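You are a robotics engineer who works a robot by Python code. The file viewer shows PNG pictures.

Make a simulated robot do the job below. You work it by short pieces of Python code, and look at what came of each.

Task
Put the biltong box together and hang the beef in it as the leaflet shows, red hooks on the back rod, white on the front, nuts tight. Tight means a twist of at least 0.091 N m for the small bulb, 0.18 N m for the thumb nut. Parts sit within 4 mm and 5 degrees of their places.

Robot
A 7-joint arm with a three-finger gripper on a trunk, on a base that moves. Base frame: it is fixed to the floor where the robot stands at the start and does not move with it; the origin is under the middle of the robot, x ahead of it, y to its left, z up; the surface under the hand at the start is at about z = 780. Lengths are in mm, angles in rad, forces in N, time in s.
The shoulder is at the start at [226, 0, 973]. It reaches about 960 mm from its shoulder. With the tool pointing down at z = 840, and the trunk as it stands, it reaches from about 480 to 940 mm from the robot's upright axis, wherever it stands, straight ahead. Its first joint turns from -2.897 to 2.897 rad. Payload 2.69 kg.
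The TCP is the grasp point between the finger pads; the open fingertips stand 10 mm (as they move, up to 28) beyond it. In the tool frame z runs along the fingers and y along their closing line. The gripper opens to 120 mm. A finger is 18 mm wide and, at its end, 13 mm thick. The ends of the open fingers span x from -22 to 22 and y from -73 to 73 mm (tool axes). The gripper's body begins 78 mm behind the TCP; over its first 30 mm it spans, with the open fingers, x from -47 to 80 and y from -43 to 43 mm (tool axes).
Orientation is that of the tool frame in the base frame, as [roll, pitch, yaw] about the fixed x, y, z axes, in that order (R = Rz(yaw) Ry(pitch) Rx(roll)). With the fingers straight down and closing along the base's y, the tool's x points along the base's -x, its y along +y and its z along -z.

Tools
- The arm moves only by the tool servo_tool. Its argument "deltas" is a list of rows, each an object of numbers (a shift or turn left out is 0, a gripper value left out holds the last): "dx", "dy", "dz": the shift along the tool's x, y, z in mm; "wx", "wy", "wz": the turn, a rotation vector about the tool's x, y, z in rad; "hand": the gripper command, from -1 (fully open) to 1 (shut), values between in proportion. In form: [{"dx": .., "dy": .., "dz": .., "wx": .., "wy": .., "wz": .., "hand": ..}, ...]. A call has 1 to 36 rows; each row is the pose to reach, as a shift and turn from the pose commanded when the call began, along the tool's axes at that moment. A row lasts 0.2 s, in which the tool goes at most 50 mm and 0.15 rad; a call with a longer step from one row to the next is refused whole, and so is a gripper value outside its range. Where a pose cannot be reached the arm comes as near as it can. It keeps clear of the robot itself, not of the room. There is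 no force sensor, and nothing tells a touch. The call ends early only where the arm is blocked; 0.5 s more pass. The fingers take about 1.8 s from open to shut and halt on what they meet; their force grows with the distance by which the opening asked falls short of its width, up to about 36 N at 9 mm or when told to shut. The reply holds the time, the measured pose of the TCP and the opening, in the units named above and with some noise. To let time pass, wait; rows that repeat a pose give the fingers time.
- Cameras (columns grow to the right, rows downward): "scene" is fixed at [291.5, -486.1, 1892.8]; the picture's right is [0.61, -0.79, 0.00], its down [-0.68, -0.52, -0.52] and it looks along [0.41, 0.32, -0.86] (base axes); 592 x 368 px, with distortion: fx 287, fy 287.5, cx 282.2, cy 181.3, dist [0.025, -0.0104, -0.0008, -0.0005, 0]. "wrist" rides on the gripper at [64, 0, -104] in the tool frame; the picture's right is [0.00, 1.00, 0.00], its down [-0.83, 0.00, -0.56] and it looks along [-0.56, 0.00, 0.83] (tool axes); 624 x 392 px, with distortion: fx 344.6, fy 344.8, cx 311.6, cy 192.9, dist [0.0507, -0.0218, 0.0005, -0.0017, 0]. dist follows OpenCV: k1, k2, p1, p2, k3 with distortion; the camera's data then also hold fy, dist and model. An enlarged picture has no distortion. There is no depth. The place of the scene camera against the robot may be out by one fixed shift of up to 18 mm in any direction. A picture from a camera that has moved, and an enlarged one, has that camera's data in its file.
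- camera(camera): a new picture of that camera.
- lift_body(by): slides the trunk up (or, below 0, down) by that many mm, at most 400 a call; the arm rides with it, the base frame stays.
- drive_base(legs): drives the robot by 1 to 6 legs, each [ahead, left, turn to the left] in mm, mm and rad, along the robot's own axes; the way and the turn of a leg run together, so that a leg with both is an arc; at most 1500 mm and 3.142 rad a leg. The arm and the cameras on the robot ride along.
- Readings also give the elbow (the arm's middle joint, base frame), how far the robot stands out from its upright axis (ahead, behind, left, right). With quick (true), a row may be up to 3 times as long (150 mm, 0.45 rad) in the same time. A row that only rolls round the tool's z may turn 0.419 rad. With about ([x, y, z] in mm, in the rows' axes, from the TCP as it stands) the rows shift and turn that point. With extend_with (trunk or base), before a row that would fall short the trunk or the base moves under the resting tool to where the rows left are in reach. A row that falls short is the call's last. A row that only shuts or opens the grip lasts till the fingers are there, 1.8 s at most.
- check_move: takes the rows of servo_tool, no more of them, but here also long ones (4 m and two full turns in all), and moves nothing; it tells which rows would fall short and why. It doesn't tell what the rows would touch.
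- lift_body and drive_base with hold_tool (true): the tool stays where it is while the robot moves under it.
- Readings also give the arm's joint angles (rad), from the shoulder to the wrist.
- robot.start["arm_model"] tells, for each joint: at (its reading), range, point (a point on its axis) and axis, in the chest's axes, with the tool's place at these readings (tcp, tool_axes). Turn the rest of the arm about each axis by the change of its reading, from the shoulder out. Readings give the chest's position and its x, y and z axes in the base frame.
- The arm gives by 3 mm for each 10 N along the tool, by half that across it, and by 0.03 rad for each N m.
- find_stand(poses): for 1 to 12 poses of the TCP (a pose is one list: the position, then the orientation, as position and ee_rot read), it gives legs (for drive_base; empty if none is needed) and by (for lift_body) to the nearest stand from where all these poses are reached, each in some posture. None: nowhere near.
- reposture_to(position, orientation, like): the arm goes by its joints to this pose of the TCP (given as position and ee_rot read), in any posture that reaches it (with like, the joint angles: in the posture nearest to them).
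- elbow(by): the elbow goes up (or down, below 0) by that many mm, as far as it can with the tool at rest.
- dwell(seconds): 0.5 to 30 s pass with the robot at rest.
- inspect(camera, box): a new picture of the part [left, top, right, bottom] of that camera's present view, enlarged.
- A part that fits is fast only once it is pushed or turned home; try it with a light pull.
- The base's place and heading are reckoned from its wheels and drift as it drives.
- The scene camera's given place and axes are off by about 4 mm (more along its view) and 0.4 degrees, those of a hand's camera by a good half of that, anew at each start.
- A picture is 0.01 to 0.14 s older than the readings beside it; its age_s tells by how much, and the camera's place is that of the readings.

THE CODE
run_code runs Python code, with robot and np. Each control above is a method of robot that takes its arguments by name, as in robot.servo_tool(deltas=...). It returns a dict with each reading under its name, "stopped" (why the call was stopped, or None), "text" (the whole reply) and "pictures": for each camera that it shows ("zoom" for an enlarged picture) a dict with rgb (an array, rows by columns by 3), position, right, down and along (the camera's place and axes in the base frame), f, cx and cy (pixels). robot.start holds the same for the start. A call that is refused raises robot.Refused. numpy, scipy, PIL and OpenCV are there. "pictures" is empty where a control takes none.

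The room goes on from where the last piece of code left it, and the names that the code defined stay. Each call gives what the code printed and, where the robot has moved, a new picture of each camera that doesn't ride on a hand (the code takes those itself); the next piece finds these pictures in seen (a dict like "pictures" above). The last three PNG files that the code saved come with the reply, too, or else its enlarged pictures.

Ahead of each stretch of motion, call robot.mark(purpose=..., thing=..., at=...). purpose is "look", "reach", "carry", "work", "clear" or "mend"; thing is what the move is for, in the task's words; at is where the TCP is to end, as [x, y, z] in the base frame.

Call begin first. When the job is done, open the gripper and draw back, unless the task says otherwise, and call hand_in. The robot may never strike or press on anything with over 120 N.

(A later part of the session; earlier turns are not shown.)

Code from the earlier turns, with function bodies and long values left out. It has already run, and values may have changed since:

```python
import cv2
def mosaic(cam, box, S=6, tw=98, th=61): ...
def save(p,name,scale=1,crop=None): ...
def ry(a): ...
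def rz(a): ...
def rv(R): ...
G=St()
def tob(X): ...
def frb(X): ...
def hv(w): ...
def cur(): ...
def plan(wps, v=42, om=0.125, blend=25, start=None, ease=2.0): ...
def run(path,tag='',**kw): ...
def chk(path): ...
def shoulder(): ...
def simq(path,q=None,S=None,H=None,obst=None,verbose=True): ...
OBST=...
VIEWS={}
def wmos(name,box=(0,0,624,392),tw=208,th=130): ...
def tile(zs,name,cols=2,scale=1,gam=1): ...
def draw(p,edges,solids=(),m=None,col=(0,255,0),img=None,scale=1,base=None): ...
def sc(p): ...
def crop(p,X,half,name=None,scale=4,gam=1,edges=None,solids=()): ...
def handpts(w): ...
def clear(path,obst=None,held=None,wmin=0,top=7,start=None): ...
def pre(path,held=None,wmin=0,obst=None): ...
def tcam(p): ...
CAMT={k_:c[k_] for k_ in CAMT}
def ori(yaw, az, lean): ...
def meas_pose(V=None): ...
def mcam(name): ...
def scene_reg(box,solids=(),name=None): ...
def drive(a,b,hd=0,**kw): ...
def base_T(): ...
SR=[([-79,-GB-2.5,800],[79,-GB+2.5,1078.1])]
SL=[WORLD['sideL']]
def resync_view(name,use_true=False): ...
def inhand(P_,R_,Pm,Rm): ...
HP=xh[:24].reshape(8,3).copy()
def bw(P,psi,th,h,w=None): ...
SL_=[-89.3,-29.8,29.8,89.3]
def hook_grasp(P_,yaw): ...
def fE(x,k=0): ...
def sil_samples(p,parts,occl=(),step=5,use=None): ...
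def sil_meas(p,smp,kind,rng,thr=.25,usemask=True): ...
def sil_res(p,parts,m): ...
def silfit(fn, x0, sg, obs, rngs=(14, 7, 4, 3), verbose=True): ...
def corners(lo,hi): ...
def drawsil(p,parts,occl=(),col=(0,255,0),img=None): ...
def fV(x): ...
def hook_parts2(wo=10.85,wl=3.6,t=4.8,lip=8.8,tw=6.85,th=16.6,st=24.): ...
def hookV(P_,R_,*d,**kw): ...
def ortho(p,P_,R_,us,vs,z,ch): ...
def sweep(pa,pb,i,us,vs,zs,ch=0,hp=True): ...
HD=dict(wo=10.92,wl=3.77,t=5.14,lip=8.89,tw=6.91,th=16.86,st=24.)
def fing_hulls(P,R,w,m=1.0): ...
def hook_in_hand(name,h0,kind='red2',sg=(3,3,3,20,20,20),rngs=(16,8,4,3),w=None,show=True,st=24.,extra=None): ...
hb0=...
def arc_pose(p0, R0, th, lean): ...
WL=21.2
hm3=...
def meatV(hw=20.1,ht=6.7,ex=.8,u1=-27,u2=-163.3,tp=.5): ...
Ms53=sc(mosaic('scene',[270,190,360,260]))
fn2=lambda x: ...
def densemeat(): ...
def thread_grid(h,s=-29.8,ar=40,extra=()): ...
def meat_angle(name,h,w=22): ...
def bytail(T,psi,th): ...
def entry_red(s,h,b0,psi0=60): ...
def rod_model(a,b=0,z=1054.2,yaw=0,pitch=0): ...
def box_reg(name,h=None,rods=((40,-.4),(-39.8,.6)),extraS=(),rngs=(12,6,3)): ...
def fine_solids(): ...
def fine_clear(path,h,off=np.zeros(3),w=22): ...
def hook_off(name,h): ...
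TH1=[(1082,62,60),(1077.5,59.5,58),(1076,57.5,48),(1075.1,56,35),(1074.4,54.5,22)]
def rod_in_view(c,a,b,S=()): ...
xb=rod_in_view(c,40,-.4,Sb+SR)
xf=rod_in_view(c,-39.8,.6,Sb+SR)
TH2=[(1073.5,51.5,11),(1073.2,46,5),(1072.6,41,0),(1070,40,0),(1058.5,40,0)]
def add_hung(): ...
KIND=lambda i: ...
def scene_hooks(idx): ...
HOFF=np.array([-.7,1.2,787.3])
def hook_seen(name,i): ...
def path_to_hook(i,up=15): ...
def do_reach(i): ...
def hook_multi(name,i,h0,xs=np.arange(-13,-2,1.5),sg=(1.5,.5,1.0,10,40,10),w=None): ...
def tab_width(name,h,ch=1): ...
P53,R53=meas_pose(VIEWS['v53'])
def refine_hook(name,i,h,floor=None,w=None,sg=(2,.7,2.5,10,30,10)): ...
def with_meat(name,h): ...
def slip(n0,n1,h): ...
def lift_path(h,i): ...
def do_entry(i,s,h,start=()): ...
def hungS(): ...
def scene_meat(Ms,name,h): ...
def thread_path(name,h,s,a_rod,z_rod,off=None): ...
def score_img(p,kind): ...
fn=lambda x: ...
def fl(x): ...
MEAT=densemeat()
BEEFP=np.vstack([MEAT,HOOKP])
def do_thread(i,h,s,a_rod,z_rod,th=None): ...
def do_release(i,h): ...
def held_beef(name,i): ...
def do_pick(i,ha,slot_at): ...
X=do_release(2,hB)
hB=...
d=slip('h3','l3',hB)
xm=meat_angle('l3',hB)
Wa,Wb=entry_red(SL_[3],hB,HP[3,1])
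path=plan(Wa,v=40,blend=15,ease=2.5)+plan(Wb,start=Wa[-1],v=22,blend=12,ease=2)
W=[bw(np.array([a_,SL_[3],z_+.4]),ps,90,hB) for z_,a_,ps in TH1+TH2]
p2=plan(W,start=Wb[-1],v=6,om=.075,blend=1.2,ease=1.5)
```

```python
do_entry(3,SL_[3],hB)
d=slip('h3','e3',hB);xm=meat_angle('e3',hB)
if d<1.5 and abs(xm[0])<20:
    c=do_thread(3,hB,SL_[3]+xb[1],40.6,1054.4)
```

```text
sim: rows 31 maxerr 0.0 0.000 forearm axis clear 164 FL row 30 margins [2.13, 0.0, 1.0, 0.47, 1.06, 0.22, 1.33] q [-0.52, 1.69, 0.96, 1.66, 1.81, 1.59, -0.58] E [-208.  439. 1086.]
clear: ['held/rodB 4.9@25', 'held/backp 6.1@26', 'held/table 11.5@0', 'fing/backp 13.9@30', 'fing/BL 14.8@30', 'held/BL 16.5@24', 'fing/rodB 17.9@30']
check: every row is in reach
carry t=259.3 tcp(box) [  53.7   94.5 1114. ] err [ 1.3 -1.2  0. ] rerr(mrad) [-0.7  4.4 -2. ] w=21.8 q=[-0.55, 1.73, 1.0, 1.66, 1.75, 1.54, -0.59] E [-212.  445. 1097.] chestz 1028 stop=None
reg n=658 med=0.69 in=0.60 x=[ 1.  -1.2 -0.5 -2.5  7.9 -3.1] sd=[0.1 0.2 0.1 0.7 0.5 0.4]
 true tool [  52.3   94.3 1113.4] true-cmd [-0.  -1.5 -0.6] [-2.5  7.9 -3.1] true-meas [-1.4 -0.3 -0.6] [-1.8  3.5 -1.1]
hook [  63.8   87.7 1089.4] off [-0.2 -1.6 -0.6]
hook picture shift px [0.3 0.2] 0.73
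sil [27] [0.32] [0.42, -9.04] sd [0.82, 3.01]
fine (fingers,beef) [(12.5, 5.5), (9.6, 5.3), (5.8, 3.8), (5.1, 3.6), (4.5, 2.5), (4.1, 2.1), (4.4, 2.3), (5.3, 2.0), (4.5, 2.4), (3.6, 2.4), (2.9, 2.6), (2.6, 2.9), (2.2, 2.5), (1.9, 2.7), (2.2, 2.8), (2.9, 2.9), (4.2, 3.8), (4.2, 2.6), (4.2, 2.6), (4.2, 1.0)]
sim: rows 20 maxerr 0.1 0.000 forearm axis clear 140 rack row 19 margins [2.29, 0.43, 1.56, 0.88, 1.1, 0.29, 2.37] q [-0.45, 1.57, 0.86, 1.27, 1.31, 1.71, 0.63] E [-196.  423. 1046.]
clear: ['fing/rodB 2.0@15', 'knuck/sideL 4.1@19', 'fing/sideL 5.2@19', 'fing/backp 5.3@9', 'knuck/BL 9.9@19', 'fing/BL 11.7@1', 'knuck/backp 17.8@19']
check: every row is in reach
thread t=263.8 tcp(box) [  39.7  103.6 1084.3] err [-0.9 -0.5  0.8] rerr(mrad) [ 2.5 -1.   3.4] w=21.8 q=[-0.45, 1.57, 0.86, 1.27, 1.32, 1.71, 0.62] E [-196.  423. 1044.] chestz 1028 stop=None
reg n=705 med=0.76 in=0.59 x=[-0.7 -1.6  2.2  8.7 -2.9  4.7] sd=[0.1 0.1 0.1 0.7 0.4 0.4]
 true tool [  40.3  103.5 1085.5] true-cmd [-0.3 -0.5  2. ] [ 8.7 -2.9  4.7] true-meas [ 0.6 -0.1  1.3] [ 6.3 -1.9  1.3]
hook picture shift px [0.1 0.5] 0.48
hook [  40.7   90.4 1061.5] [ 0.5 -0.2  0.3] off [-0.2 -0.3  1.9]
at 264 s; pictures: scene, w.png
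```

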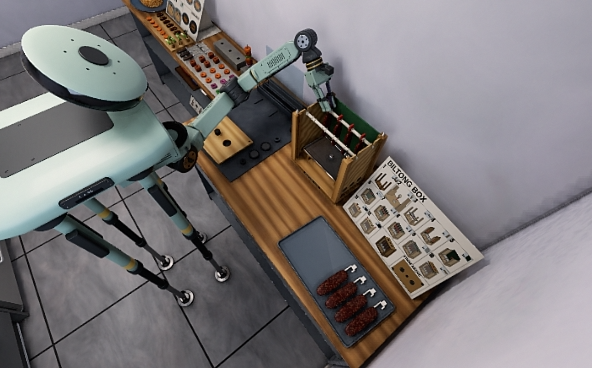

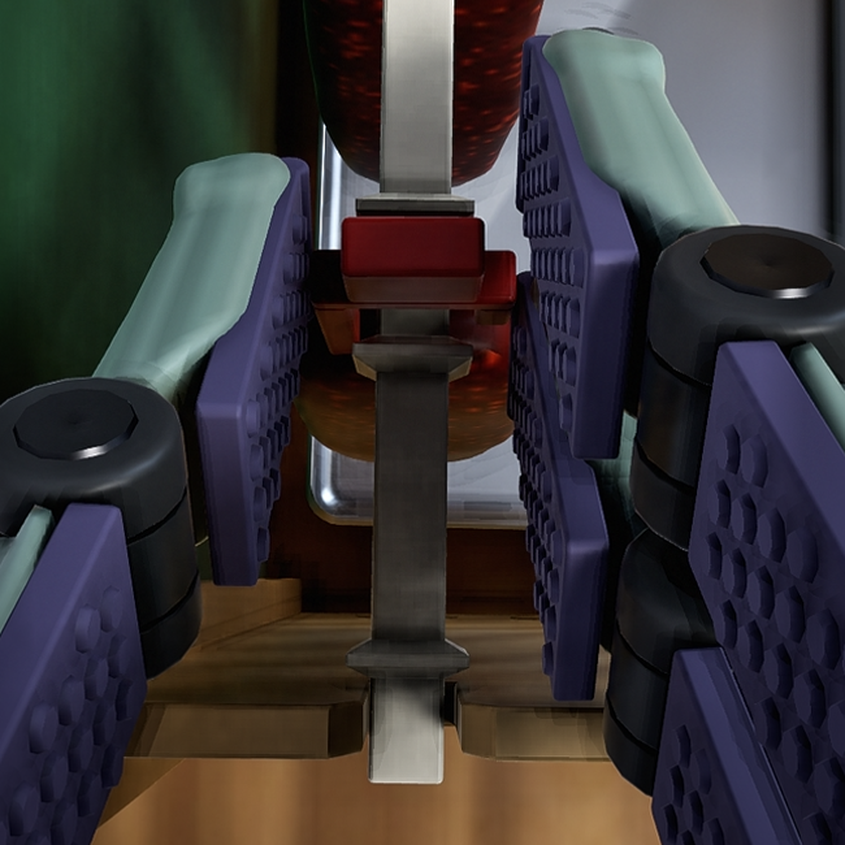

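```python
p,R=cur();assert run(plan([(p+[0,-.8,-2.2],R)],v=3),'set')
X=do_release(3,hB)
def entry_white(s,h,b0,psi0=60):
    W=[(np.array([-245,(b0*.6+s*.4),1085]),(psi0+86)/2,85),(bytail([-125,s-3,1082],psi0,105),psi0,105),(bytail([-40,s,1078],psi0,103),psi0,103),(bytail([-5,s,1070],psi0,99),psi0,99)]
    W2=[(bytail([-4,s,1040],psi0,96),psi0,96),(bytail([-5,s,1000],psi0-5,92),psi0-5,92),(np.array([-7,s,1125]),psi0-15,90),(np.array([-9,s,1088]),psi0-30,90)]
    return [bw(*w,h) for w in W],[bw(*w,h) for w in W2]
THW=[(1079,-12,24),(1075,-17,14),(1073.6,-24,6),(1073.3,-34,3),(1072.6,-39,0),(1070,-40,0),(1058.5,-40,0)]
print(shoulder())
for bs in (85,):
    S_=np.array([-530,bs,1030.])
    for i,s in zip((4,5,6,7),SL_):
        g,Rg=hook_grasp([HP[i,0],HP[i,1],787.3],HP[i,2]);st0=(g+[0,0,80],Rg)
        q0=np.array([.3,1.7,1.6,1.3,1.4,1.55,-1.6])
        pa=[(g+[0,0,80],Rg,0)]*3+plan([(g,Rg)]+[arc_pose(g,Rg,t,t*.25) for t in(20,41)],start=st0)
        pe,Re=pa[-1][:2];Pb=pe+Re@hB[0]
        Wa,Wb=entry_white(s,hB,HP[i,1]);pb=plan([bw(Pb+[-3,0,38],86,52,hB)]+Wa,start=(pe,Re),v=40,blend=15,ease=2.5)+plan(Wb,start=Wa[-1],v=22,blend=12)
        pc=plan([bw(np.array([a_,s,z_]),ps,90,hB) for z_,a_,ps in THW],start=Wb[-1],v=6,om=.075,blend=1.2)
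        print(bs,i,len(pa),len(pb),len(pc));simq(pa+pb+pc,q=q0,S=S_,H=0);clear(pb,held=BEEFP[::2]@hB[1].T+hB[0],wmin=22,start=(pe,Re));clear(pc,wmin=22,start=Wb[-1])
fine_clear(pc,hB)
```

```text
set t=264.6 tcp(box) [  40.3  103.9 1082.3] err [-0.3  0.7  1. ] rerr(mrad) [-0.6 -0.3  2.8] w=21.8 q=[-0.45, 1.56, 0.86, 1.28, 1.32, 1.71, 0.62] E [-198.  423. 1041.] chestz 1028 stop=None
release t=265.5 tcp(box) [  39.7  103.1 1081. ] err [-0.9 -0.2 -0.3] rerr(mrad) [-0.6 -0.3  2.8] w=29.5 q=[-0.45, 1.56, 0.86, 1.28, 1.32, 1.71, 0.62] E [-193.  422. 1041.] chestz 1028 stop=None
reg n=712 med=0.71 in=0.61 x=[-0.8 -0.   1.6  2.9 -2.4  7.2] sd=[0.1 0.1 0.1 0.7 0.5 0.3]
 true tool [  40.2  103.5 1082.8] true-cmd [-0.4  0.3  1.5] [ 2.9 -2.4  7.2] true-meas [0.5 0.5 1.8] [ 3.4 -2.1  4.4]
sil [95] [0.23] [-0.12, 0.03, -0.57, 3.87, 35.34, 12.51] sd [0.25, 0.04, 0.44, 7.63, 3.92, 2.95]
 in hand [-5.99, -0.25, 26.94]
hung at [  40.5   90.7 1058.4] [2.2 0.6 0.6]
[-530.9  288.4 1022.8]
85 4 10 29 13
Traceback (most recent call last):
  File "code161", line 18, in <module>
    print(bs,i,len(pa),len(pb),len(pc));simq(pa+pb+pc,q=q0,S=S_,H=0);clear(pb,held=BEEFP[::2]@hB[1].T+hB[0],wmin=22,start=(pe,Re));clear(pc,wmin=22,start=Wb[-1])
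                                        ~~~~^^^^^^^^^^^^^^^^^^^^^^^^
AttributeError: 'int' object has no attribute 'T'
at 266 s; pictures: scene, r.png
```

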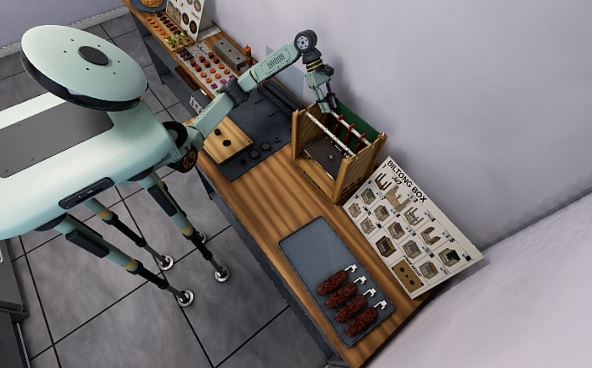

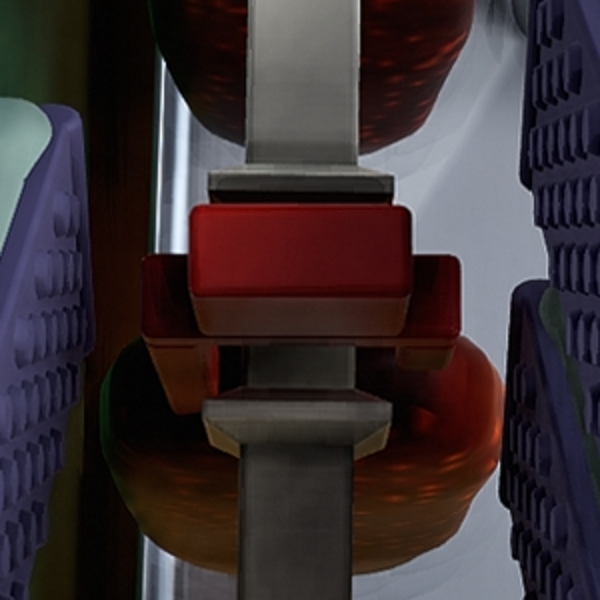

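```python
def white_sim(bs,a_s=-530,psi0=60,pairs=None):
    S_=np.array([a_s,bs,1025.])
    for i,s in pairs or zip((4,5,6,7),SL_):
        g,Rg=hook_grasp([HP[i,0],HP[i,1],787.3],HP[i,2]);st0=(g+[0,0,80],Rg)
        q0=np.array([.3,1.7,1.6,1.3,1.4,1.55,-1.6])
        pa=[(g+[0,0,80],Rg,0)]*3+plan([(g,Rg)]+[arc_pose(g,Rg,t,t*.25) for t in(20,41)],start=st0)
        pe,Re=pa[-1][:2];Pb=pe+Re@hB[0]
        Wa,Wb=entry_white(s,hB,HP[i,1],psi0);pb=plan([bw(Pb+[-3,0,38],86,52,hB)]+Wa,start=(pe,Re),v=40,blend=15,ease=2.5)+plan(Wb,start=Wa[-1],v=22,blend=12)
        pc=plan([bw(np.array([a_,s,z_]),ps,90,hB) for z_,a_,ps in THW],start=Wb[-1],v=6,om=.075,blend=1.2)
        print(bs,i,len(pa),len(pb),len(pc));simq(pa+pb+pc,q=q0,S=S_,H=np.eye(3));clear(pb,held=BEEFP[::2]@hB[1].T+hB[0],wmin=22,start=(pe,Re),top=5);clear(pc,wmin=22,start=Wb[-1],top=5)
    return pc
pc=white_sim(85);fine_clear(pc,hB)
```

```text
85 4 10 29 13
sim: rows 52 maxerr 0.1 0.000 forearm axis clear 40 FL row 51 margins [2.16, 0.0, 0.94, 0.41, 1.18, 0.19, 1.2] q [-0.56, 1.43, 0.74, 1.63, 1.32, 1.79, 0.41] E [-212.  255.  999.]
clear: ['held/table -1.5@0', 'held/rodF 8.4@27', 'held/meat0 11.7@26', 'fing/rodF 16.0@28', 'fing/tab0 23.4@28']
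clear: ['fing/rodF 1.4@7', 'fing/FR 14.7@11', 'fing/tab0 19.9@2', 'fing/sideR 22.4@4', 'knuck/rodF 22.8@12']
85 5 10 31 13
sim: rows 54 maxerr 0.1 0.000 forearm axis clear 62 FL row 53 margins [2.09, 0.0, 0.93, 0.37, 1.18, 0.1, 1.23] q [-0.61, 1.38, 0.65, 1.62, 1.32, 1.9, 0.47] E [-224.  273.  983.]
clear: ['held/table -1.5@0', 'held/rodF 8.4@29', 'held/meat1 10.5@28', 'fing/rodF 16.0@30', 'fing/tab1 22.9@30']
clear: ['fing/rodF 1.4@7', 'fing/tab1 18.8@2', 'knuck/rodF 22.8@12', 'fing/rodB 26.0@2', 'fing/meat1 40.0@12']
85 6 10 33 13
sim: rows 56 maxerr 0.0 0.000 forearm axis clear 96 FL row 55 margins [2.02, 0.0, 0.92, 0.34, 1.18, 0.0, 1.26] q [-0.67, 1.35, 0.58, 1.59, 1.32, 2.0, 0.54] E [-237.  291.  974.]
clear: ['held/table -1.4@0', 'held/rodF 8.4@31', 'held/meat2 10.6@30', 'fing/rodF 16.0@32', 'fing/tab2 23.2@32']
clear: ['fing/rodF 1.4@7', 'fing/tab2 18.9@2', 'knuck/rodF 22.8@12', 'fing/rodB 26.0@2', 'body/studF 26.0@12']
85 7 10 36 13
sim: rows 59 maxerr 0.0 0.000 forearm axis clear 141 FL row 50 margins [1.96, 0.0, 0.91, 0.32, 1.18, 0.0, 1.28] q [-0.8, 1.39, 0.64, 1.52, 1.23, 2.0, 0.66] E [-265.  329.  989.]
clear: ['held/table -1.5@0', 'held/rodF 8.4@34', 'held/meat3 11.2@33', 'fing/rodF 16.0@35', 'fing/tab3 22.8@35']
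clear: ['knuck/FL 0.3@12', 'fing/rodF 1.4@7', 'knuck/sideL 4.2@12', 'fing/sideL 5.2@12', 'fing/FL 5.9@12']
fine (fingers,beef) [(15.5, 7.7), (11.6, 7.3), (7.1, 7.4), (4.9, 6.3), (3.1, 6.4), (2.3, 4.4), (1.6, 3.9), (1.9, 2.4), (2.7, 2.7), (5.0, 3.1), (5.0, 3.0), (4.5, 2.0), (4.2, 0.6)]
at 266 s; pictures: none, as the robot has not moved
```

```python
print({k:np.round(v[:2],0).tolist() for k,v in OBST.items()})
white_sim(190,pairs=[(4,SL_[0]),(5,SL_[1])]);
hp=handpts(22)['knuck'];print(np.unique(np.round(hp[:,2]))[-12:]);print([ (z_,hp[np.abs(hp[:,2]-z_)<3][:,1].max().round(1)) for z_ in(-17,-24,-31,-45,-60,-75)])
```

```text
{'FL': [[-100, 125, 780], [-75, 150, 1104]], 'FR': [[-100, -150, 780], [-75, -125, 1084]], 'BL': [[75, 125, 780], [100, 150, 1084]], 'BR': [[75, -150, 780], [100, -125, 1104]], 'rack': [[40, 260, 780], [145, 615, 1072]]}
190 4 10 29 13
sim: rows 52 maxerr 0.1 0.000 forearm axis clear 59 FL row 51 margins [2.28, 0.0, 0.92, 0.54, 1.12, 0.22, 1.31] q [-0.4, 1.51, 0.85, 1.58, 1.36, 1.64, 0.32] E [-188.  307. 1025.]
clear: ['held/table -1.5@0', 'held/rodF 8.4@27', 'held/meat0 11.7@26', 'fing/rodF 16.0@28', 'fing/tab0 23.4@28']
clear: ['fing/rodF 1.4@7', 'fing/FR 14.7@11', 'fing/tab0 19.9@2', 'fing/sideR 22.4@4', 'knuck/rodF 22.8@12']
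190 5 10 31 13
sim: rows 54 maxerr 0.1 0.000 forearm axis clear 87 FL row 53 margins [2.04, 0.0, 0.91, 0.47, 1.14, 0.19, 1.34] q [-0.49, 1.45, 0.77, 1.62, 1.35, 1.73, 0.37] E [-200.  337. 1007.]
clear: ['held/table -1.5@0', 'held/rodF 8.4@29', 'held/meat1 10.5@28', 'fing/rodF 16.0@30', 'fing/tab1 22.9@30']
clear: ['fing/rodF 1.4@7', 'fing/tab1 18.8@2', 'knuck/rodF 22.8@12', 'fing/rodB 26.0@2', 'fing/meat1 40.0@12']
[-66. -61. -55. -54. -48. -43. -41. -36. -31. -29. -24. -17.]
[(-17, np.float64(31.0)), (-24, np.float64(31.0)), (-31, np.float64(32.0)), (-45, np.float64(32.0)), (-60, np.float64(34.0)), (-75, np.float64(35.0))]
at 266 s; pictures: none, as the robot has not moved
```

```python
def shift_to_hook(i,bs):
    X0_,h0=base_T();db=bs-tob(X0_)[1]
    g,Rg=hook_grasp([HP[i,0]+HOFF[0],HP[i,1]+HOFF[1],HOFF[2]],HP[i,2]-.002);g0=g+[0,-db,55];p,R=cur();p1=p-R[:,2]*36
    path=plan([(p1,R),(p1+[-6,4,26],R),(np.array([-165,max(min(p[1]-30,-60),g0[1]+40),1135]),ori(135,125,22)),(np.array([g0[0]-5,g0[1]+15,960]),ori(170,135,5)),(g0,Rg)],blend=12,ease=2.5)
    r=pre(path,wmin=30);assert 'every row' in r['text']
    robot.mark(purpose='reach',thing='beef with white hook',at=frb(g).tolist())
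    assert run(path,'out')
    S_=shoulder()+[0,db,0];simq([(cur()[0]+[0,db,0],cur()[1],0)],S=S_,H=np.eye(3))
    drive(-756.3,bs);V=wmos('d%d'%i);resync_view('d%d'%i);return V
V=shift_to_hook(4,190)
Pm,Rm=meas_pose(V);c=mcam('d4');occ=fing_hulls(Pm,Rm,G.w)
def row_fit(name,idx):
    V=VIEWS[name];Pm,Rm=meas_pose(V);c=mcam(name);occ=fing_hulls(Pm,Rm,G.w,3);C0=np.array([*HP[idx[0],:2],0])
    def fV(x):
        out=[];R_=rz(x[3]/1000)
        for i in idx: out+=hookV(C0+R_@(np.array([HP[i,0]+HOFF[0],HP[i,1]+HOFF[1],HOFF[2]])-C0)+x[:3],R_@rz(HP[i,2]-.002),**HD)
        return out
    x,ms=silfit(fV,np.zeros(4),[6,6,2,8],[dict(cam=c,kind='white',occl=occ)],rngs=(40,20,10,5,3));save(drawsil(c,fV(x),occ),'w.png',.8);return x
x=row_fit('d4',(4,5,6,7))
```

```text
sim: rows 20 maxerr 0.1 0.000 forearm axis clear 136 FR row 19 margins [2.3, 0.15, 0.91, 0.88, 1.49, 0.23, 1.47] q [0.56, 1.76, 1.66, 1.05, 1.37, 1.59, -1.53] E [-249.   71. 1086.]
clear: ['knuck/sideL 3.6@0', 'fing/sideL 4.1@0', 'fing/tab3 7.9@0', 'fing/rodB 7.9@0', 'fing/BL 9.4@0', 'knuck/BL 9.4@0', 'knuck/backp 15.1@0']
check: every row is in reach
out t=269.9 tcp(box) [-226.5 -289.9  863.6] err [ 0.7  0.2 -1.4] rerr(mrad) [ 4.3 -4.3  3. ] w=29.5 q=[0.56, 1.72, 1.6, 1.05, 1.43, 1.62, -1.54] E [-246.   68. 1076.] chestz 1029 stop=None
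sim: rows 1 maxerr 0.0 0.000 forearm axis clear 140 FR row 0 margins [2.31, 0.44, 0.97, 1.02, 1.44, 0.38, 1.46] q [0.56, 1.72, 1.6, 1.05, 1.43, 1.62, -1.54] E [-247.  -28. 1077.]
drive t=271.5 tcp(box) [-224.3 -386.6  863.9] err [-0.6 -1.6 -1.1] rerr(mrad) [ 2.3 -4.2  2. ] w=29.5 q=[0.56, 1.72, 1.6, 1.05, 1.43, 1.62, -1.54] E [-249.  -28. 1078.] chestz 1029 stop=None
 stand [-754.   192.8] hd 0.10 leg [  0.5 -98.2   0. ]
sil [447] [0.28] [0.86, 0.85, -0.89, -0.19] sd [0.05, 0.03, 0.05, 0.44]
at 272 s; pictures: scene, w.png
```

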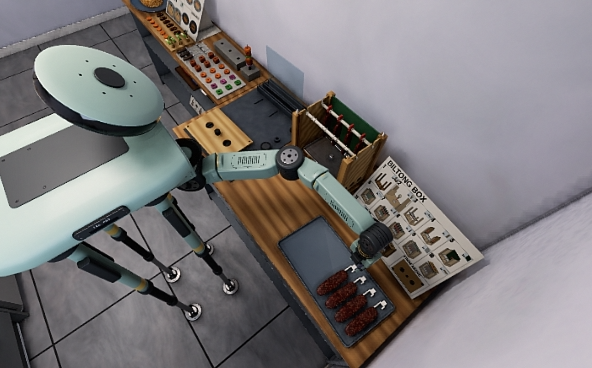

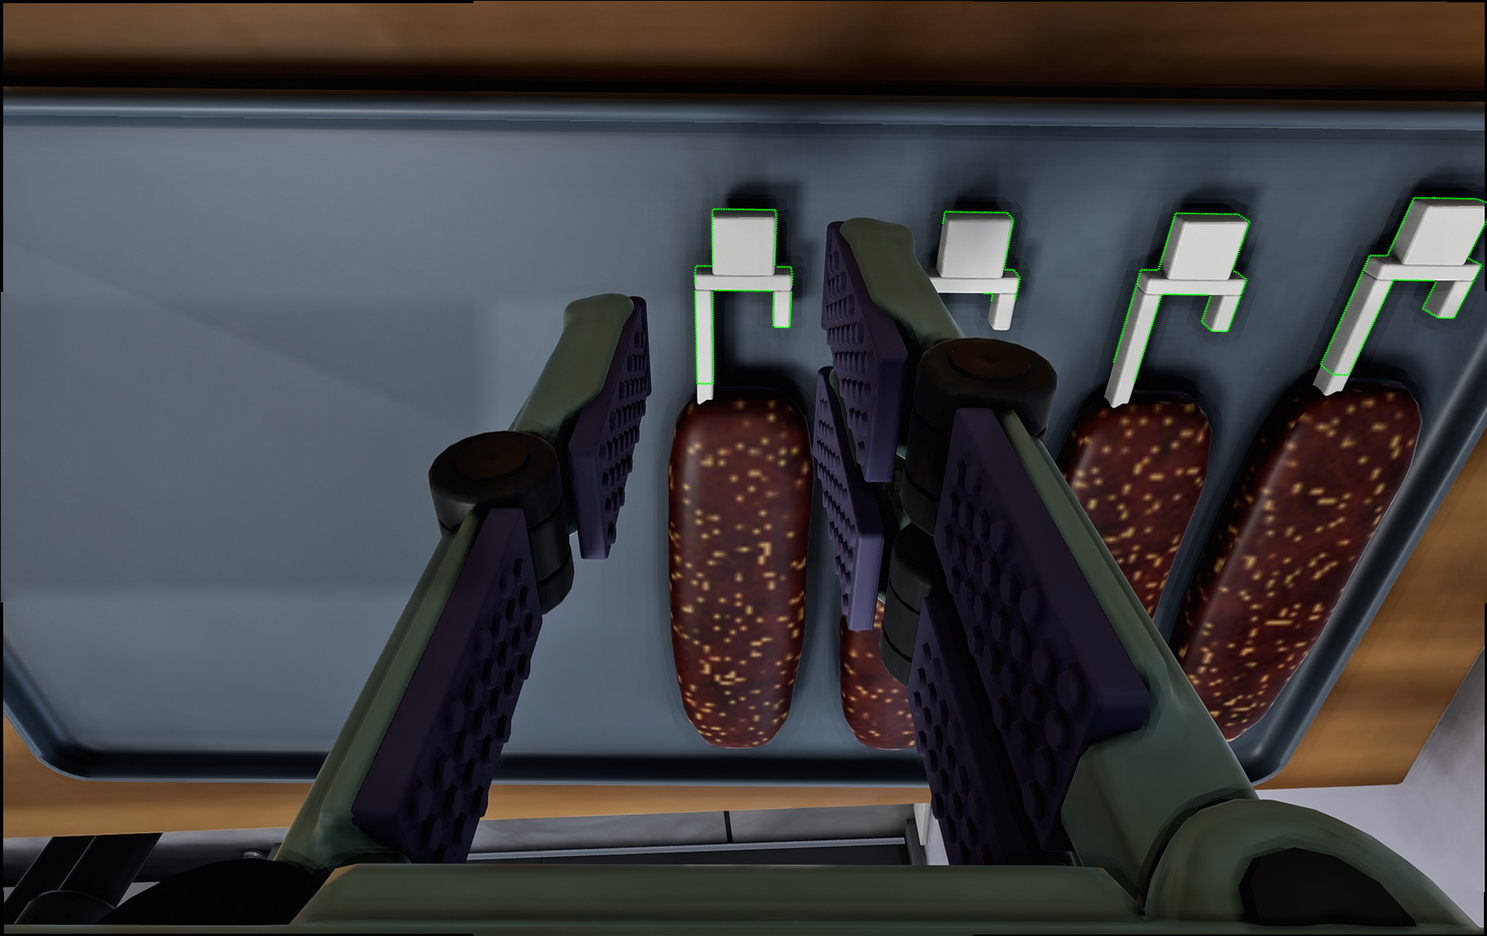

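```python
HDR=dict(HD);c=mcam('d4');C0=np.array([*HP[4,:2],0])
def fV(x):
    out=[]
    for i in (4,5,6,7): out+=hookV(np.array([HP[i,0]+HOFF[0],HP[i,1]+HOFF[1],HOFF[2]])+x[:3]+[x[3+i-4],0,0],rz(HP[i,2]-.002),*x[7:13],24)
    return out
xx,ms=silfit(fV,[.86,.85,-.89,0,0,0,0,10.92,3.77,5.14,8.89,6.91,16.86],[2,2,2,.2,.2,.2,.2,.5,.5,.5,.5,.5,.5],[dict(cam=c,kind='white',occl=fing_hulls(Pm,Rm,G.w,3),step=3)],rngs=(4,3))
HD=dict(zip(['wo','wl','t','lip','tw','th'],xx[7:13]),st=24.);print(HD)
ha=inhand(np.array([HP[4,0]+HOFF[0],HP[4,1]+HOFF[1],HOFF[2]])+xx[:3]+[xx[3],0,0],rz(HP[4,2]-.002),Pm,Rm)
h1_=hook_in_hand('d4',ha,kind='white',sg=(3,3,2,4,4,20),rngs=(6,3),show=False);print(ha[0])
```

```text
sil [753] [0.2] [0.84, 0.86, -0.89, 0.04, 0.03, -0.06, -0.02, 10.9, 3.82, 5.16, 8.89, 6.94, 16.88] sd [0.11, 0.02, 0.04, 0.11, 0.11, 0.11, 0.1, 0.03, 0.04, 0.08, 0.08, 0.03, 0.05]
{'wo': np.float64(10.899635051850122), 'wl': np.float64(3.817244496840535), 't': np.float64(5.157015102149623), 'lip': np.float64(8.885932248721602), 'tw': np.float64(6.943647022974916), 'th': np.float64(16.881921967019185), 'st': 24.0}
sil [163] [0.13] [0.21, 0.02, -0.57, -0.64, 0.02, 0.69] sd [0.18, 0.03, 0.48, 3.79, 3.97, 2.33]
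 in hand [-9.18, 1.48, 77.22]
[-9.4  1.5 77.8]
at 272 s; pictures: none, as the robot has not moved
```

```python
def do_pick(i,ha,slot_at,x0=-7.2,top=41,v=9):
    tgt=np.array([x0,-.15,21.9]);p,R=cur();yaw=rv(ha[1]@hb0[1].T)[2]
    g=p+R@(ha[0]-tgt);Rg=R@rz(yaw*.8+.004)
    assert run(plan([(g,Rg)],v=v),'down')
    def look():
        wmos('g%d'%i,box=(208,0,416,260));return hook_in_hand('g%d'%i,(tgt,hb0[1]),kind=KIND(i),sg=(2,2,1.5,4,4,20),rngs=(16,8,4,3),show=False)
    hg=look();d=hg[0]-tgt
    if not(-1.1<d[0]<1.3 and abs(d[1])<1.5 and -1.1<d[2]<1.0):
        print('correct',d);g=g+Rg@(d*.9);assert run(plan([(g,Rg)],v=5),'trim');hg=look();d=hg[0]-tgt
        assert -1.3<d[0]<1.8 and abs(d[1])<2 and -1.6<d[2]<1.5,d
    pa=plan([arc_pose(g,Rg,t,t*.25) for t in np.linspace(0,top,11)[1:]],v=14,blend=3,ease=2.5);pa=[(a_,b_,hv(WL)) for a_,b_,_ in pa]
    pa+=[pa[-1],(pa[-1][0],pa[-1][1],1.0)]
    assert 'every row' in chk(pa)['text']
    run([(g,Rg,hv(WL))],'pinch');robot.mark(purpose='carry',thing='beef with %s hook'%('red' if i<4 else 'white'),at=frb(slot_at).tolist())
    assert run(pa,'swing');wmos('h%d'%i,box=(208,0,416,260))
    return held_beef('h%d'%i,i)
WL=21.05
hB=do_pick(4,ha,[-40,SL_[0]+7,1083],v=16)
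```

```text
down t=273.2 tcp(box) [-225.6 -386.9  808.5] err [0.1 0.8 0.1] rerr(mrad) [ 0.1 -1.5 -0.6] w=29.5 q=[0.56, 1.65, 1.64, 1.07, 1.47, 1.55, -1.54] E [-243.  -27. 1048.] chestz 1029 stop=None
sil [211] [0.38] [-0.48, 0.3, -0.11, -3.57, -0.17, 7.3] sd [0.14, 0.02, 0.26, 3.65, 3.87, 1.86]
 in hand [-7.68, 0.15, 21.79]
check: every row is in reach
pinch t=273.9 tcp(box) [-225.7 -386.9  808.5] err [0.  0.7 0.1] rerr(mrad) [ 0.1 -1.5 -0.6] w=22.0 q=[0.56, 1.65, 1.64, 1.07, 1.47, 1.55, -1.54] E [-239.  -25. 1051.] chestz 1029 stop=None
swing t=277.3 tcp(box) [-264.7 -385.5  909.7] err [-0.7 -0.8 -0.8] rerr(mrad) [-1.3 -6.3 -3.4] w=22.0 q=[0.59, 1.74, 1.52, 0.99, 1.28, 1.72, -1.53] E [-252.  -34. 1085.] chestz 1029 stop=None
[47, 60, 60, 24, 25, 3, 17, 13]
sil [76] [0.18] [0.02, -0.07, -0.04, -3.25, 0.73, -5.5] sd [0.49, 0.08, 0.79, 5.79, 5.11, 4.83]
 in hand [-11.54, -0.17, 23.65]
sil [152] [0.16] [-0.25, -0.0, 0.4, -1.33, 1.65, -2.73] sd [0.62, 0.06, 1.0, 4.37, 5.05, 3.99]
 refined [-11.79, -0.17, 24.05] [ -0.4 -49.1  -1.1]
sil [28] [0.51] [-50.03, -12.16] sd [0.84, 2.77]
HELD [-11.78, -0.17, 24.05] pivot 52.0 lowest 776.3 d1 0.5
at 277 s; pictures: scene, w.png
```

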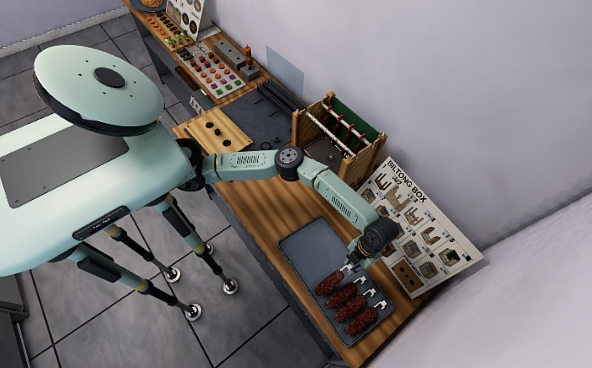

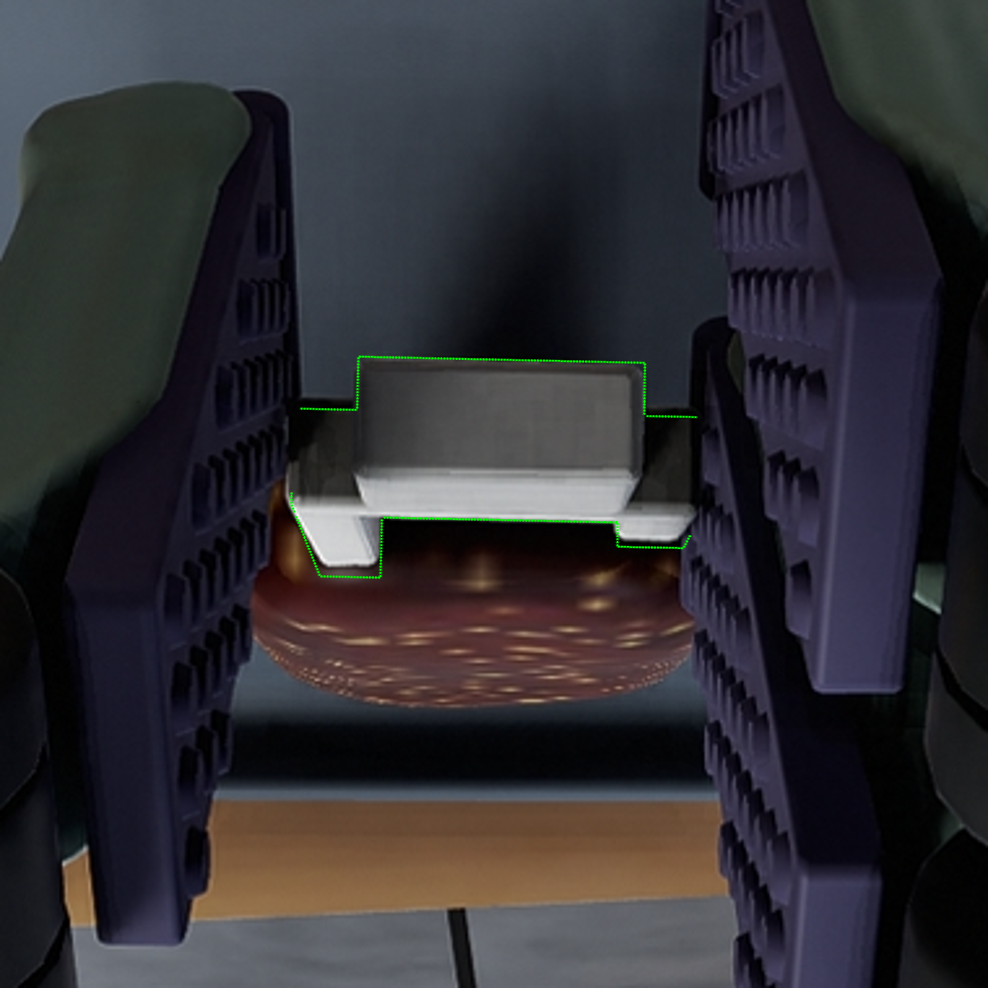

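```python
Ms4=sc(mosaic('scene',[315,225,385,300]));Pm,Rm=meas_pose(VIEWS['h4'])
zs=[]
for M_,P_,R_,h_ in((Ms53,P53,R53,(np.array([-10.25,-.2,23.35]),hm3[1])),(Ms4,Pm,Rm,hB)):
    q=crop(M_,P_+R_@h_[0]+[-8,0,-6],50,scale=8);im=drawsil(q,hookV(P_+R_@h_[0],R_@h_[1],**HD)+[meatV()@(R_@h_[1]).T+P_+R_@h_[0]],fing_hulls(P_,R_,22,0)[2:]);im=drawsil(q,fing_hulls(P_,R_,22,0)[::2],col=(255,255,0),img=im);zs.append(im)
tile(zs,'s.png')
print(tab_width('h4',hB,2),tab_width('h4',hB,0))
```

```text
[[0.4, 1.7, 110.08], [-4.8, -3.6, 110.15], [-4.9, -3.8, 110.22]] [[0.3, -4.3, 110.08], [-1.6, -3.6, 110.15], [-4.9, -3.9, 110.22]]
at 277 s; pictures: s.png
```

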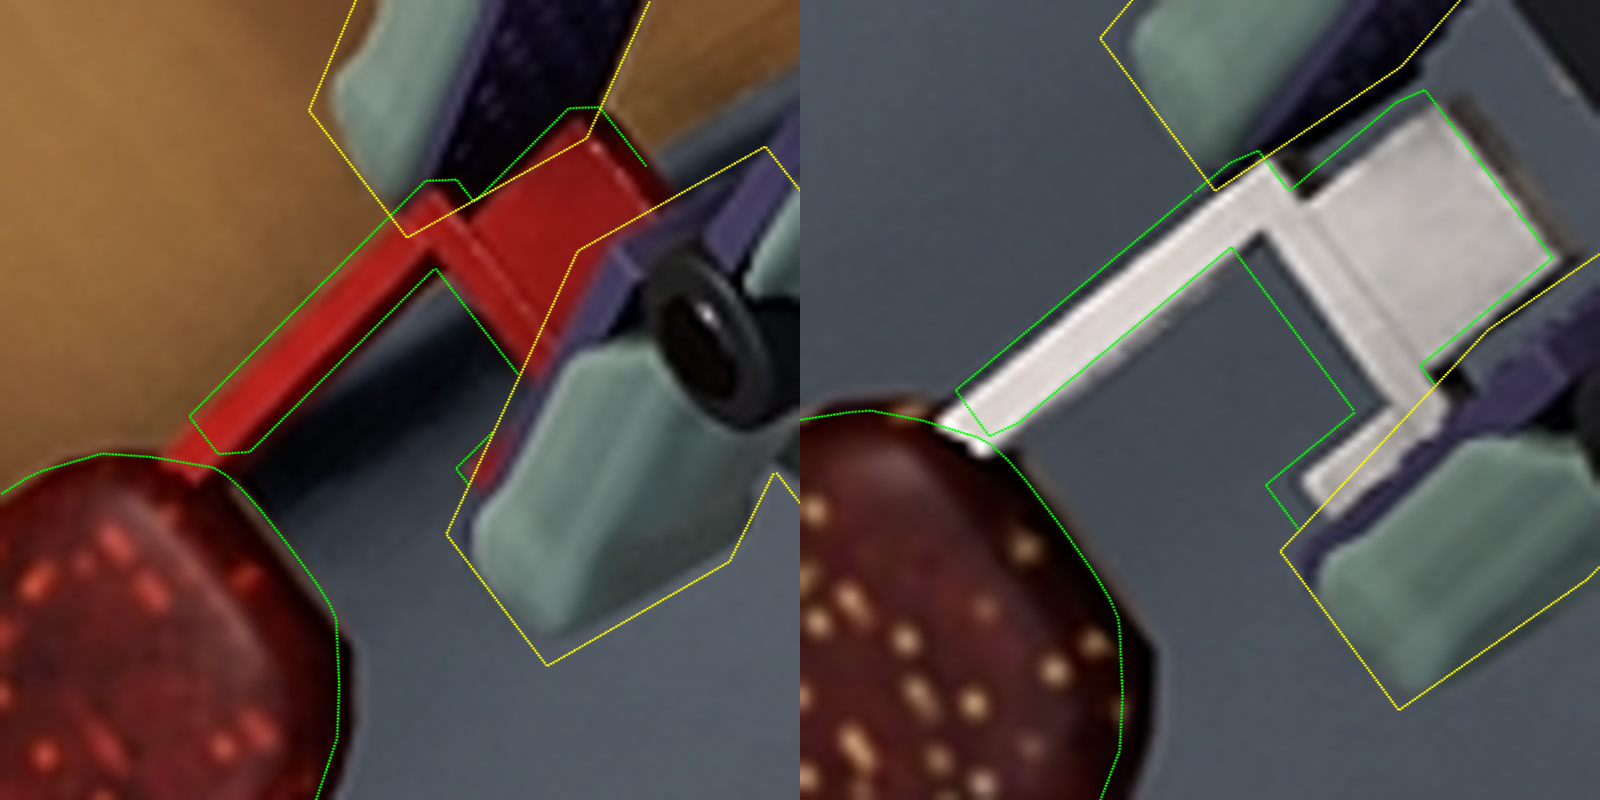

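```python
def settle_depth(i,h,bias):
    ray_=h[0]-CAMT['position'];ray_/=np.linalg.norm(ray_);Pm,Rm=meas_pose(VIEWS['h%d'%i]);Pg,Rg_=meas_pose(VIEWS['g%d'%i])
    hg=hook_in_hand('g%d'%i,(np.array([-7,0,22.]),hb0[1]),kind=KIND(i),sg=(2,2,1.5,4,4,20),rngs=(16,8,4,3),show=False,w=29.5);floor=(Pg+Rg_@hg[0])[2]-8.0
    low=((MEAT@h[1].T+h[0])@Rm.T+Pm)[:,2].min();df=(floor-low)/(Rm@ray_)[2];d=(df+bias)/2
    hh=(h[0]+ray_*d,h[1]);xm=meat_angle('h%d'%i,hh);hh=(hh[0],hh[1]@ry(xm[0]/1000));print('floor %.1f low %.1f df %.1f ->'%(floor,low,df),np.round(hh[0],2).tolist(),'pivot %.1f'%-np.degrees(rv(hb0[1].T@hh[1]))[1]);return hh
hB=settle_depth(4,hB,-2.0)
assert run(plan(lift_path(hB,4),v=14,om=.06,blend=5),'lift');wmos('l4',box=(208,0,416,260))
def slip(n0,n1,h):
    a_,b_=[crop(tcam(VIEWS[n]),h[0]+h[1]@[-4,0,3],(60,22),scale=1) for n in(n0,n1)]
    A,B=[np.log(q['rgb'].astype(np.float32).min(2)+20) for q in(a_,b_)];res=cv2.matchTemplate(B,A[6:-6,6:-6],cv2.TM_CCOEFF_NORMED);j=np.unravel_index(res.argmax(),res.shape);sh=np.array(j[::-1])-6
    print('hook picture shift px',sh,round(float(res.max()),2));return np.hypot(*sh)
d=slip('h4','l4',hB);xm=meat_angle('l4',hB)
def do_entry(i,s,h,start=()):
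    Wa,Wb=(entry_red if i<4 else entry_white)(s,h,HP[i,1]);Wa=list(start)+Wa
    path=plan(Wa,v=40,blend=15,ease=2.5)+plan(Wb,start=Wa[-1],v=22,blend=12,ease=2)
    r=pre(path,held=BEEFP[::2]@h[1].T+h[0],wmin=22);assert 'every row' in r['text']
    assert run(path,'carry');V=wmos('e%d'%i);c,E,S=box_reg('e%d'%i,h,rods=(tuple(xb),tuple(xf)),extraS=hungS(),rngs=(24,12,6,3));save(draw(c,E,S),'w.png',.7)
    print('hook',V['tP']+V['tR']@h[0],'off',hook_off('e%d'%i,h))
if d<1.5 and abs(xm[0])<15:
    do_entry(4,SL_[0],hB);slip('h4','e4',hB);meat_angle('e4',hB)
    Ms=scene_reg([285,70,400,200],SR+SL);save(Ms,'s.png',1.2,crop=(0,0,750,750))
```

```text
sil [211] [0.38] [-0.68, 0.15, -0.21, -3.57, -0.18, 7.3] sd [0.14, 0.02, 0.26, 3.65, 3.87, 1.86]
 in hand [-7.68, 0.15, 21.79]
sil [27] [0.35] [-2.11, -15.92] sd [0.78, 2.8]
floor 778.6 low 776.3 df -3.0 -> [-10.49, -0.16, 21.88] pivot 52.2
lift t=278.8 tcp(box) [-271.2 -384.8  949. ] err [-0.7 -0.5 -1.6] rerr(mrad) [-0.2  1.1 -1.9] w=22.0 q=[0.59, 1.84, 1.53, 1.09, 1.34, 1.72, -1.63] E [-259.  -30. 1121.] chestz 1029 stop=None
hook picture shift px [0 0] 1.0
sil [28] [0.44] [-0.42, -16.21] sd [0.77, 2.99]
sim: rows 28 maxerr 0.0 0.000 forearm axis clear 92 FL row 27 margins [2.29, 0.0, 1.04, 0.6, 1.16, 0.22, 1.34] q [-0.4, 1.66, 0.92, 1.63, 1.57, 1.57, -0.22] E [-189.  308. 1078.]
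clear: ['held/rodF 8.4@26', 'held/meat0 11.7@25', 'fing/rodF 15.7@27', 'held/table 17.0@0', 'fing/tab0 21.4@27', 'fing/sideR 23.9@27', 'held/FR 24.1@13']
check: every row is in reach
carry t=284.7 tcp(box) [ -12.7  -85.5 1111.5] err [-1.1 -0.6 -0.2] rerr(mrad) [-3.5 -1.3  1.7] w=22.0 q=[-0.39, 1.64, 0.9, 1.64, 1.59, 1.58, -0.22] E [-189.  305. 1072.] chestz 1031 stop=None
reg n=523 med=0.62 in=0.66 x=[-0.9 -0.8  0.9 -3.2 -1.8  1.6] sd=[0.1 0.2 0.1 1.  0.5 0.3]
 true tool [ -12.3  -86.1 1112.6] true-cmd [-0.7 -1.2  0.9] [-3.2 -1.8  1.6] true-meas [ 0.4 -0.6  1.1] [ 0.3 -0.5 -0.1]
hook [  -9.6  -90.6 1088.9] off [-0.6 -1.3  0.9]
hook picture shift px [1 0] 0.87
sil [23] [0.85] [-31.89, 7.08] sd [1.09, 7.65]
reg n=501 med=0.28 in=0.82 x=[ 0.3 -0.1 -0.1 -0.  -0.   0.2] sd=[0.5 0.5 0.5 0.5 0.5 0.5]
 scene shift px [-0.2  0.1]
at 285 s; pictures: scene, w.png, s.png
```

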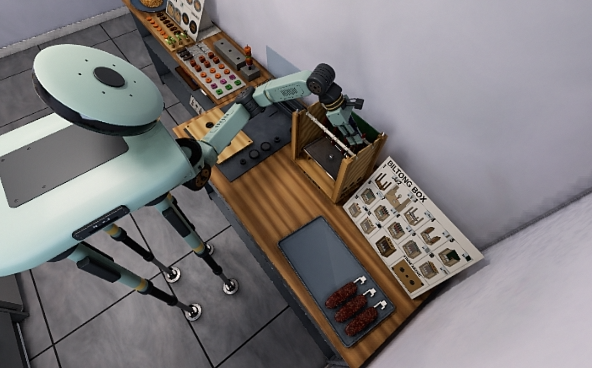

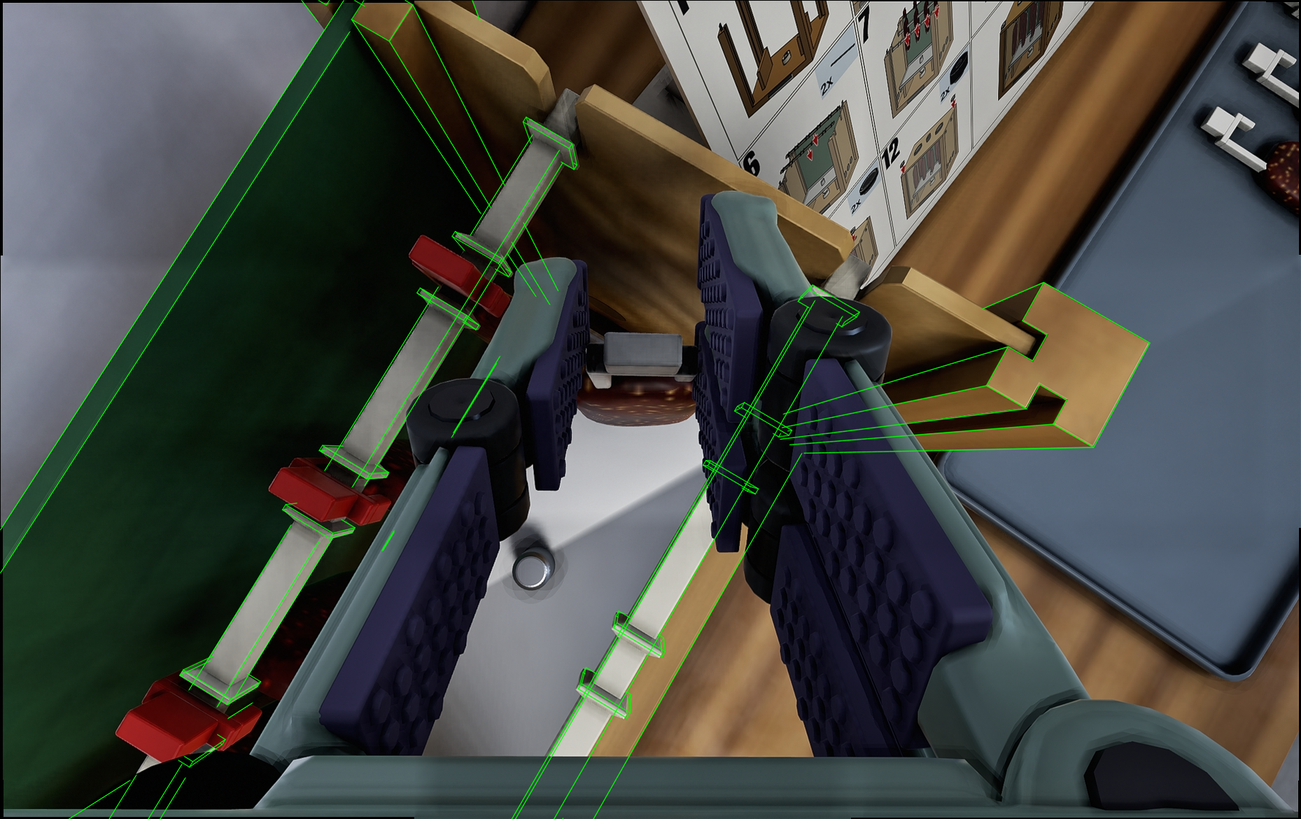

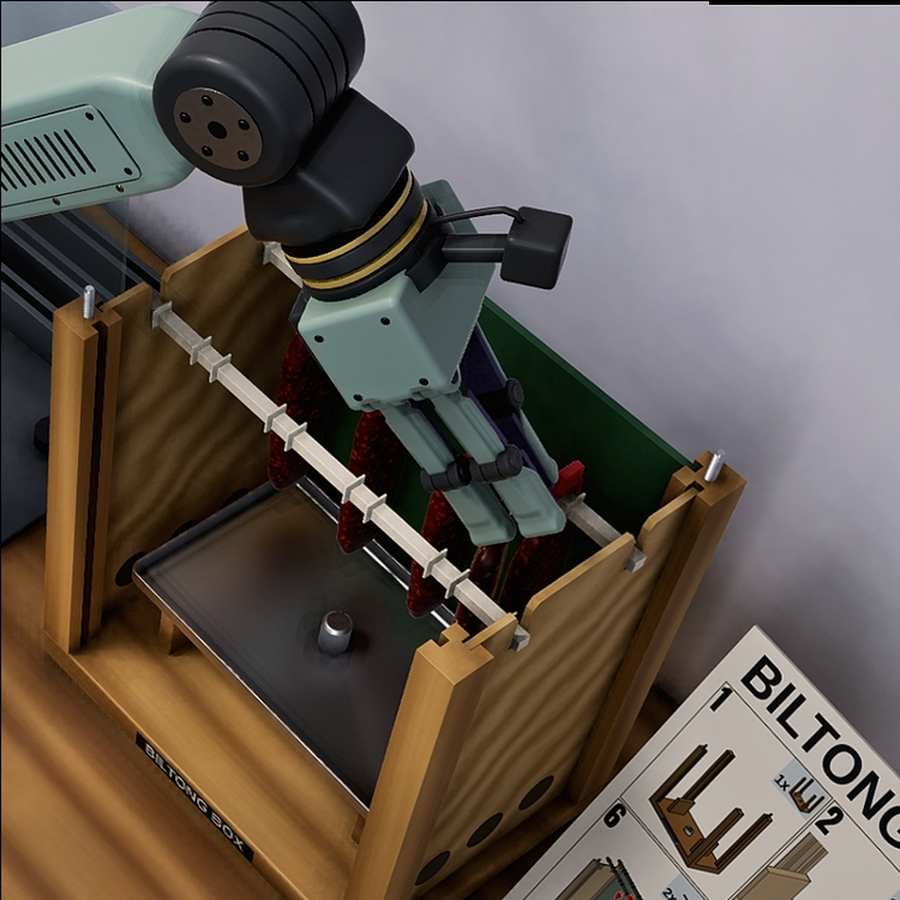

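```python
zs=[]
for n in('l4','e4'):
    ct=tcam(VIEWS[n]);zs.append(drawsil(crop(ct,hB[0],(120,120),scale=3.3),[meatV()@hB[1].T+hB[0]],fing_hulls(np.zeros(3),np.eye(3),22)+hookV(*hB,**HD)))
tile(zs,'w.png')
c=VIEWS['e4']['cam'];xf2=rod_in_view(c,xf[0],xf[1],hungS()+SR);xb2=rod_in_view(c,xb[0],xb[1],hungS()+SR)
```

```text
fit [104] [0.4] [-39.471, 0.611, 1054.408] sd [0.058, 0.086, 0.322]
fit [181] [0.59] [40.287, -0.254, 1055.044] sd [0.054, 0.039, 0.12]
at 285 s; pictures: w.png
```

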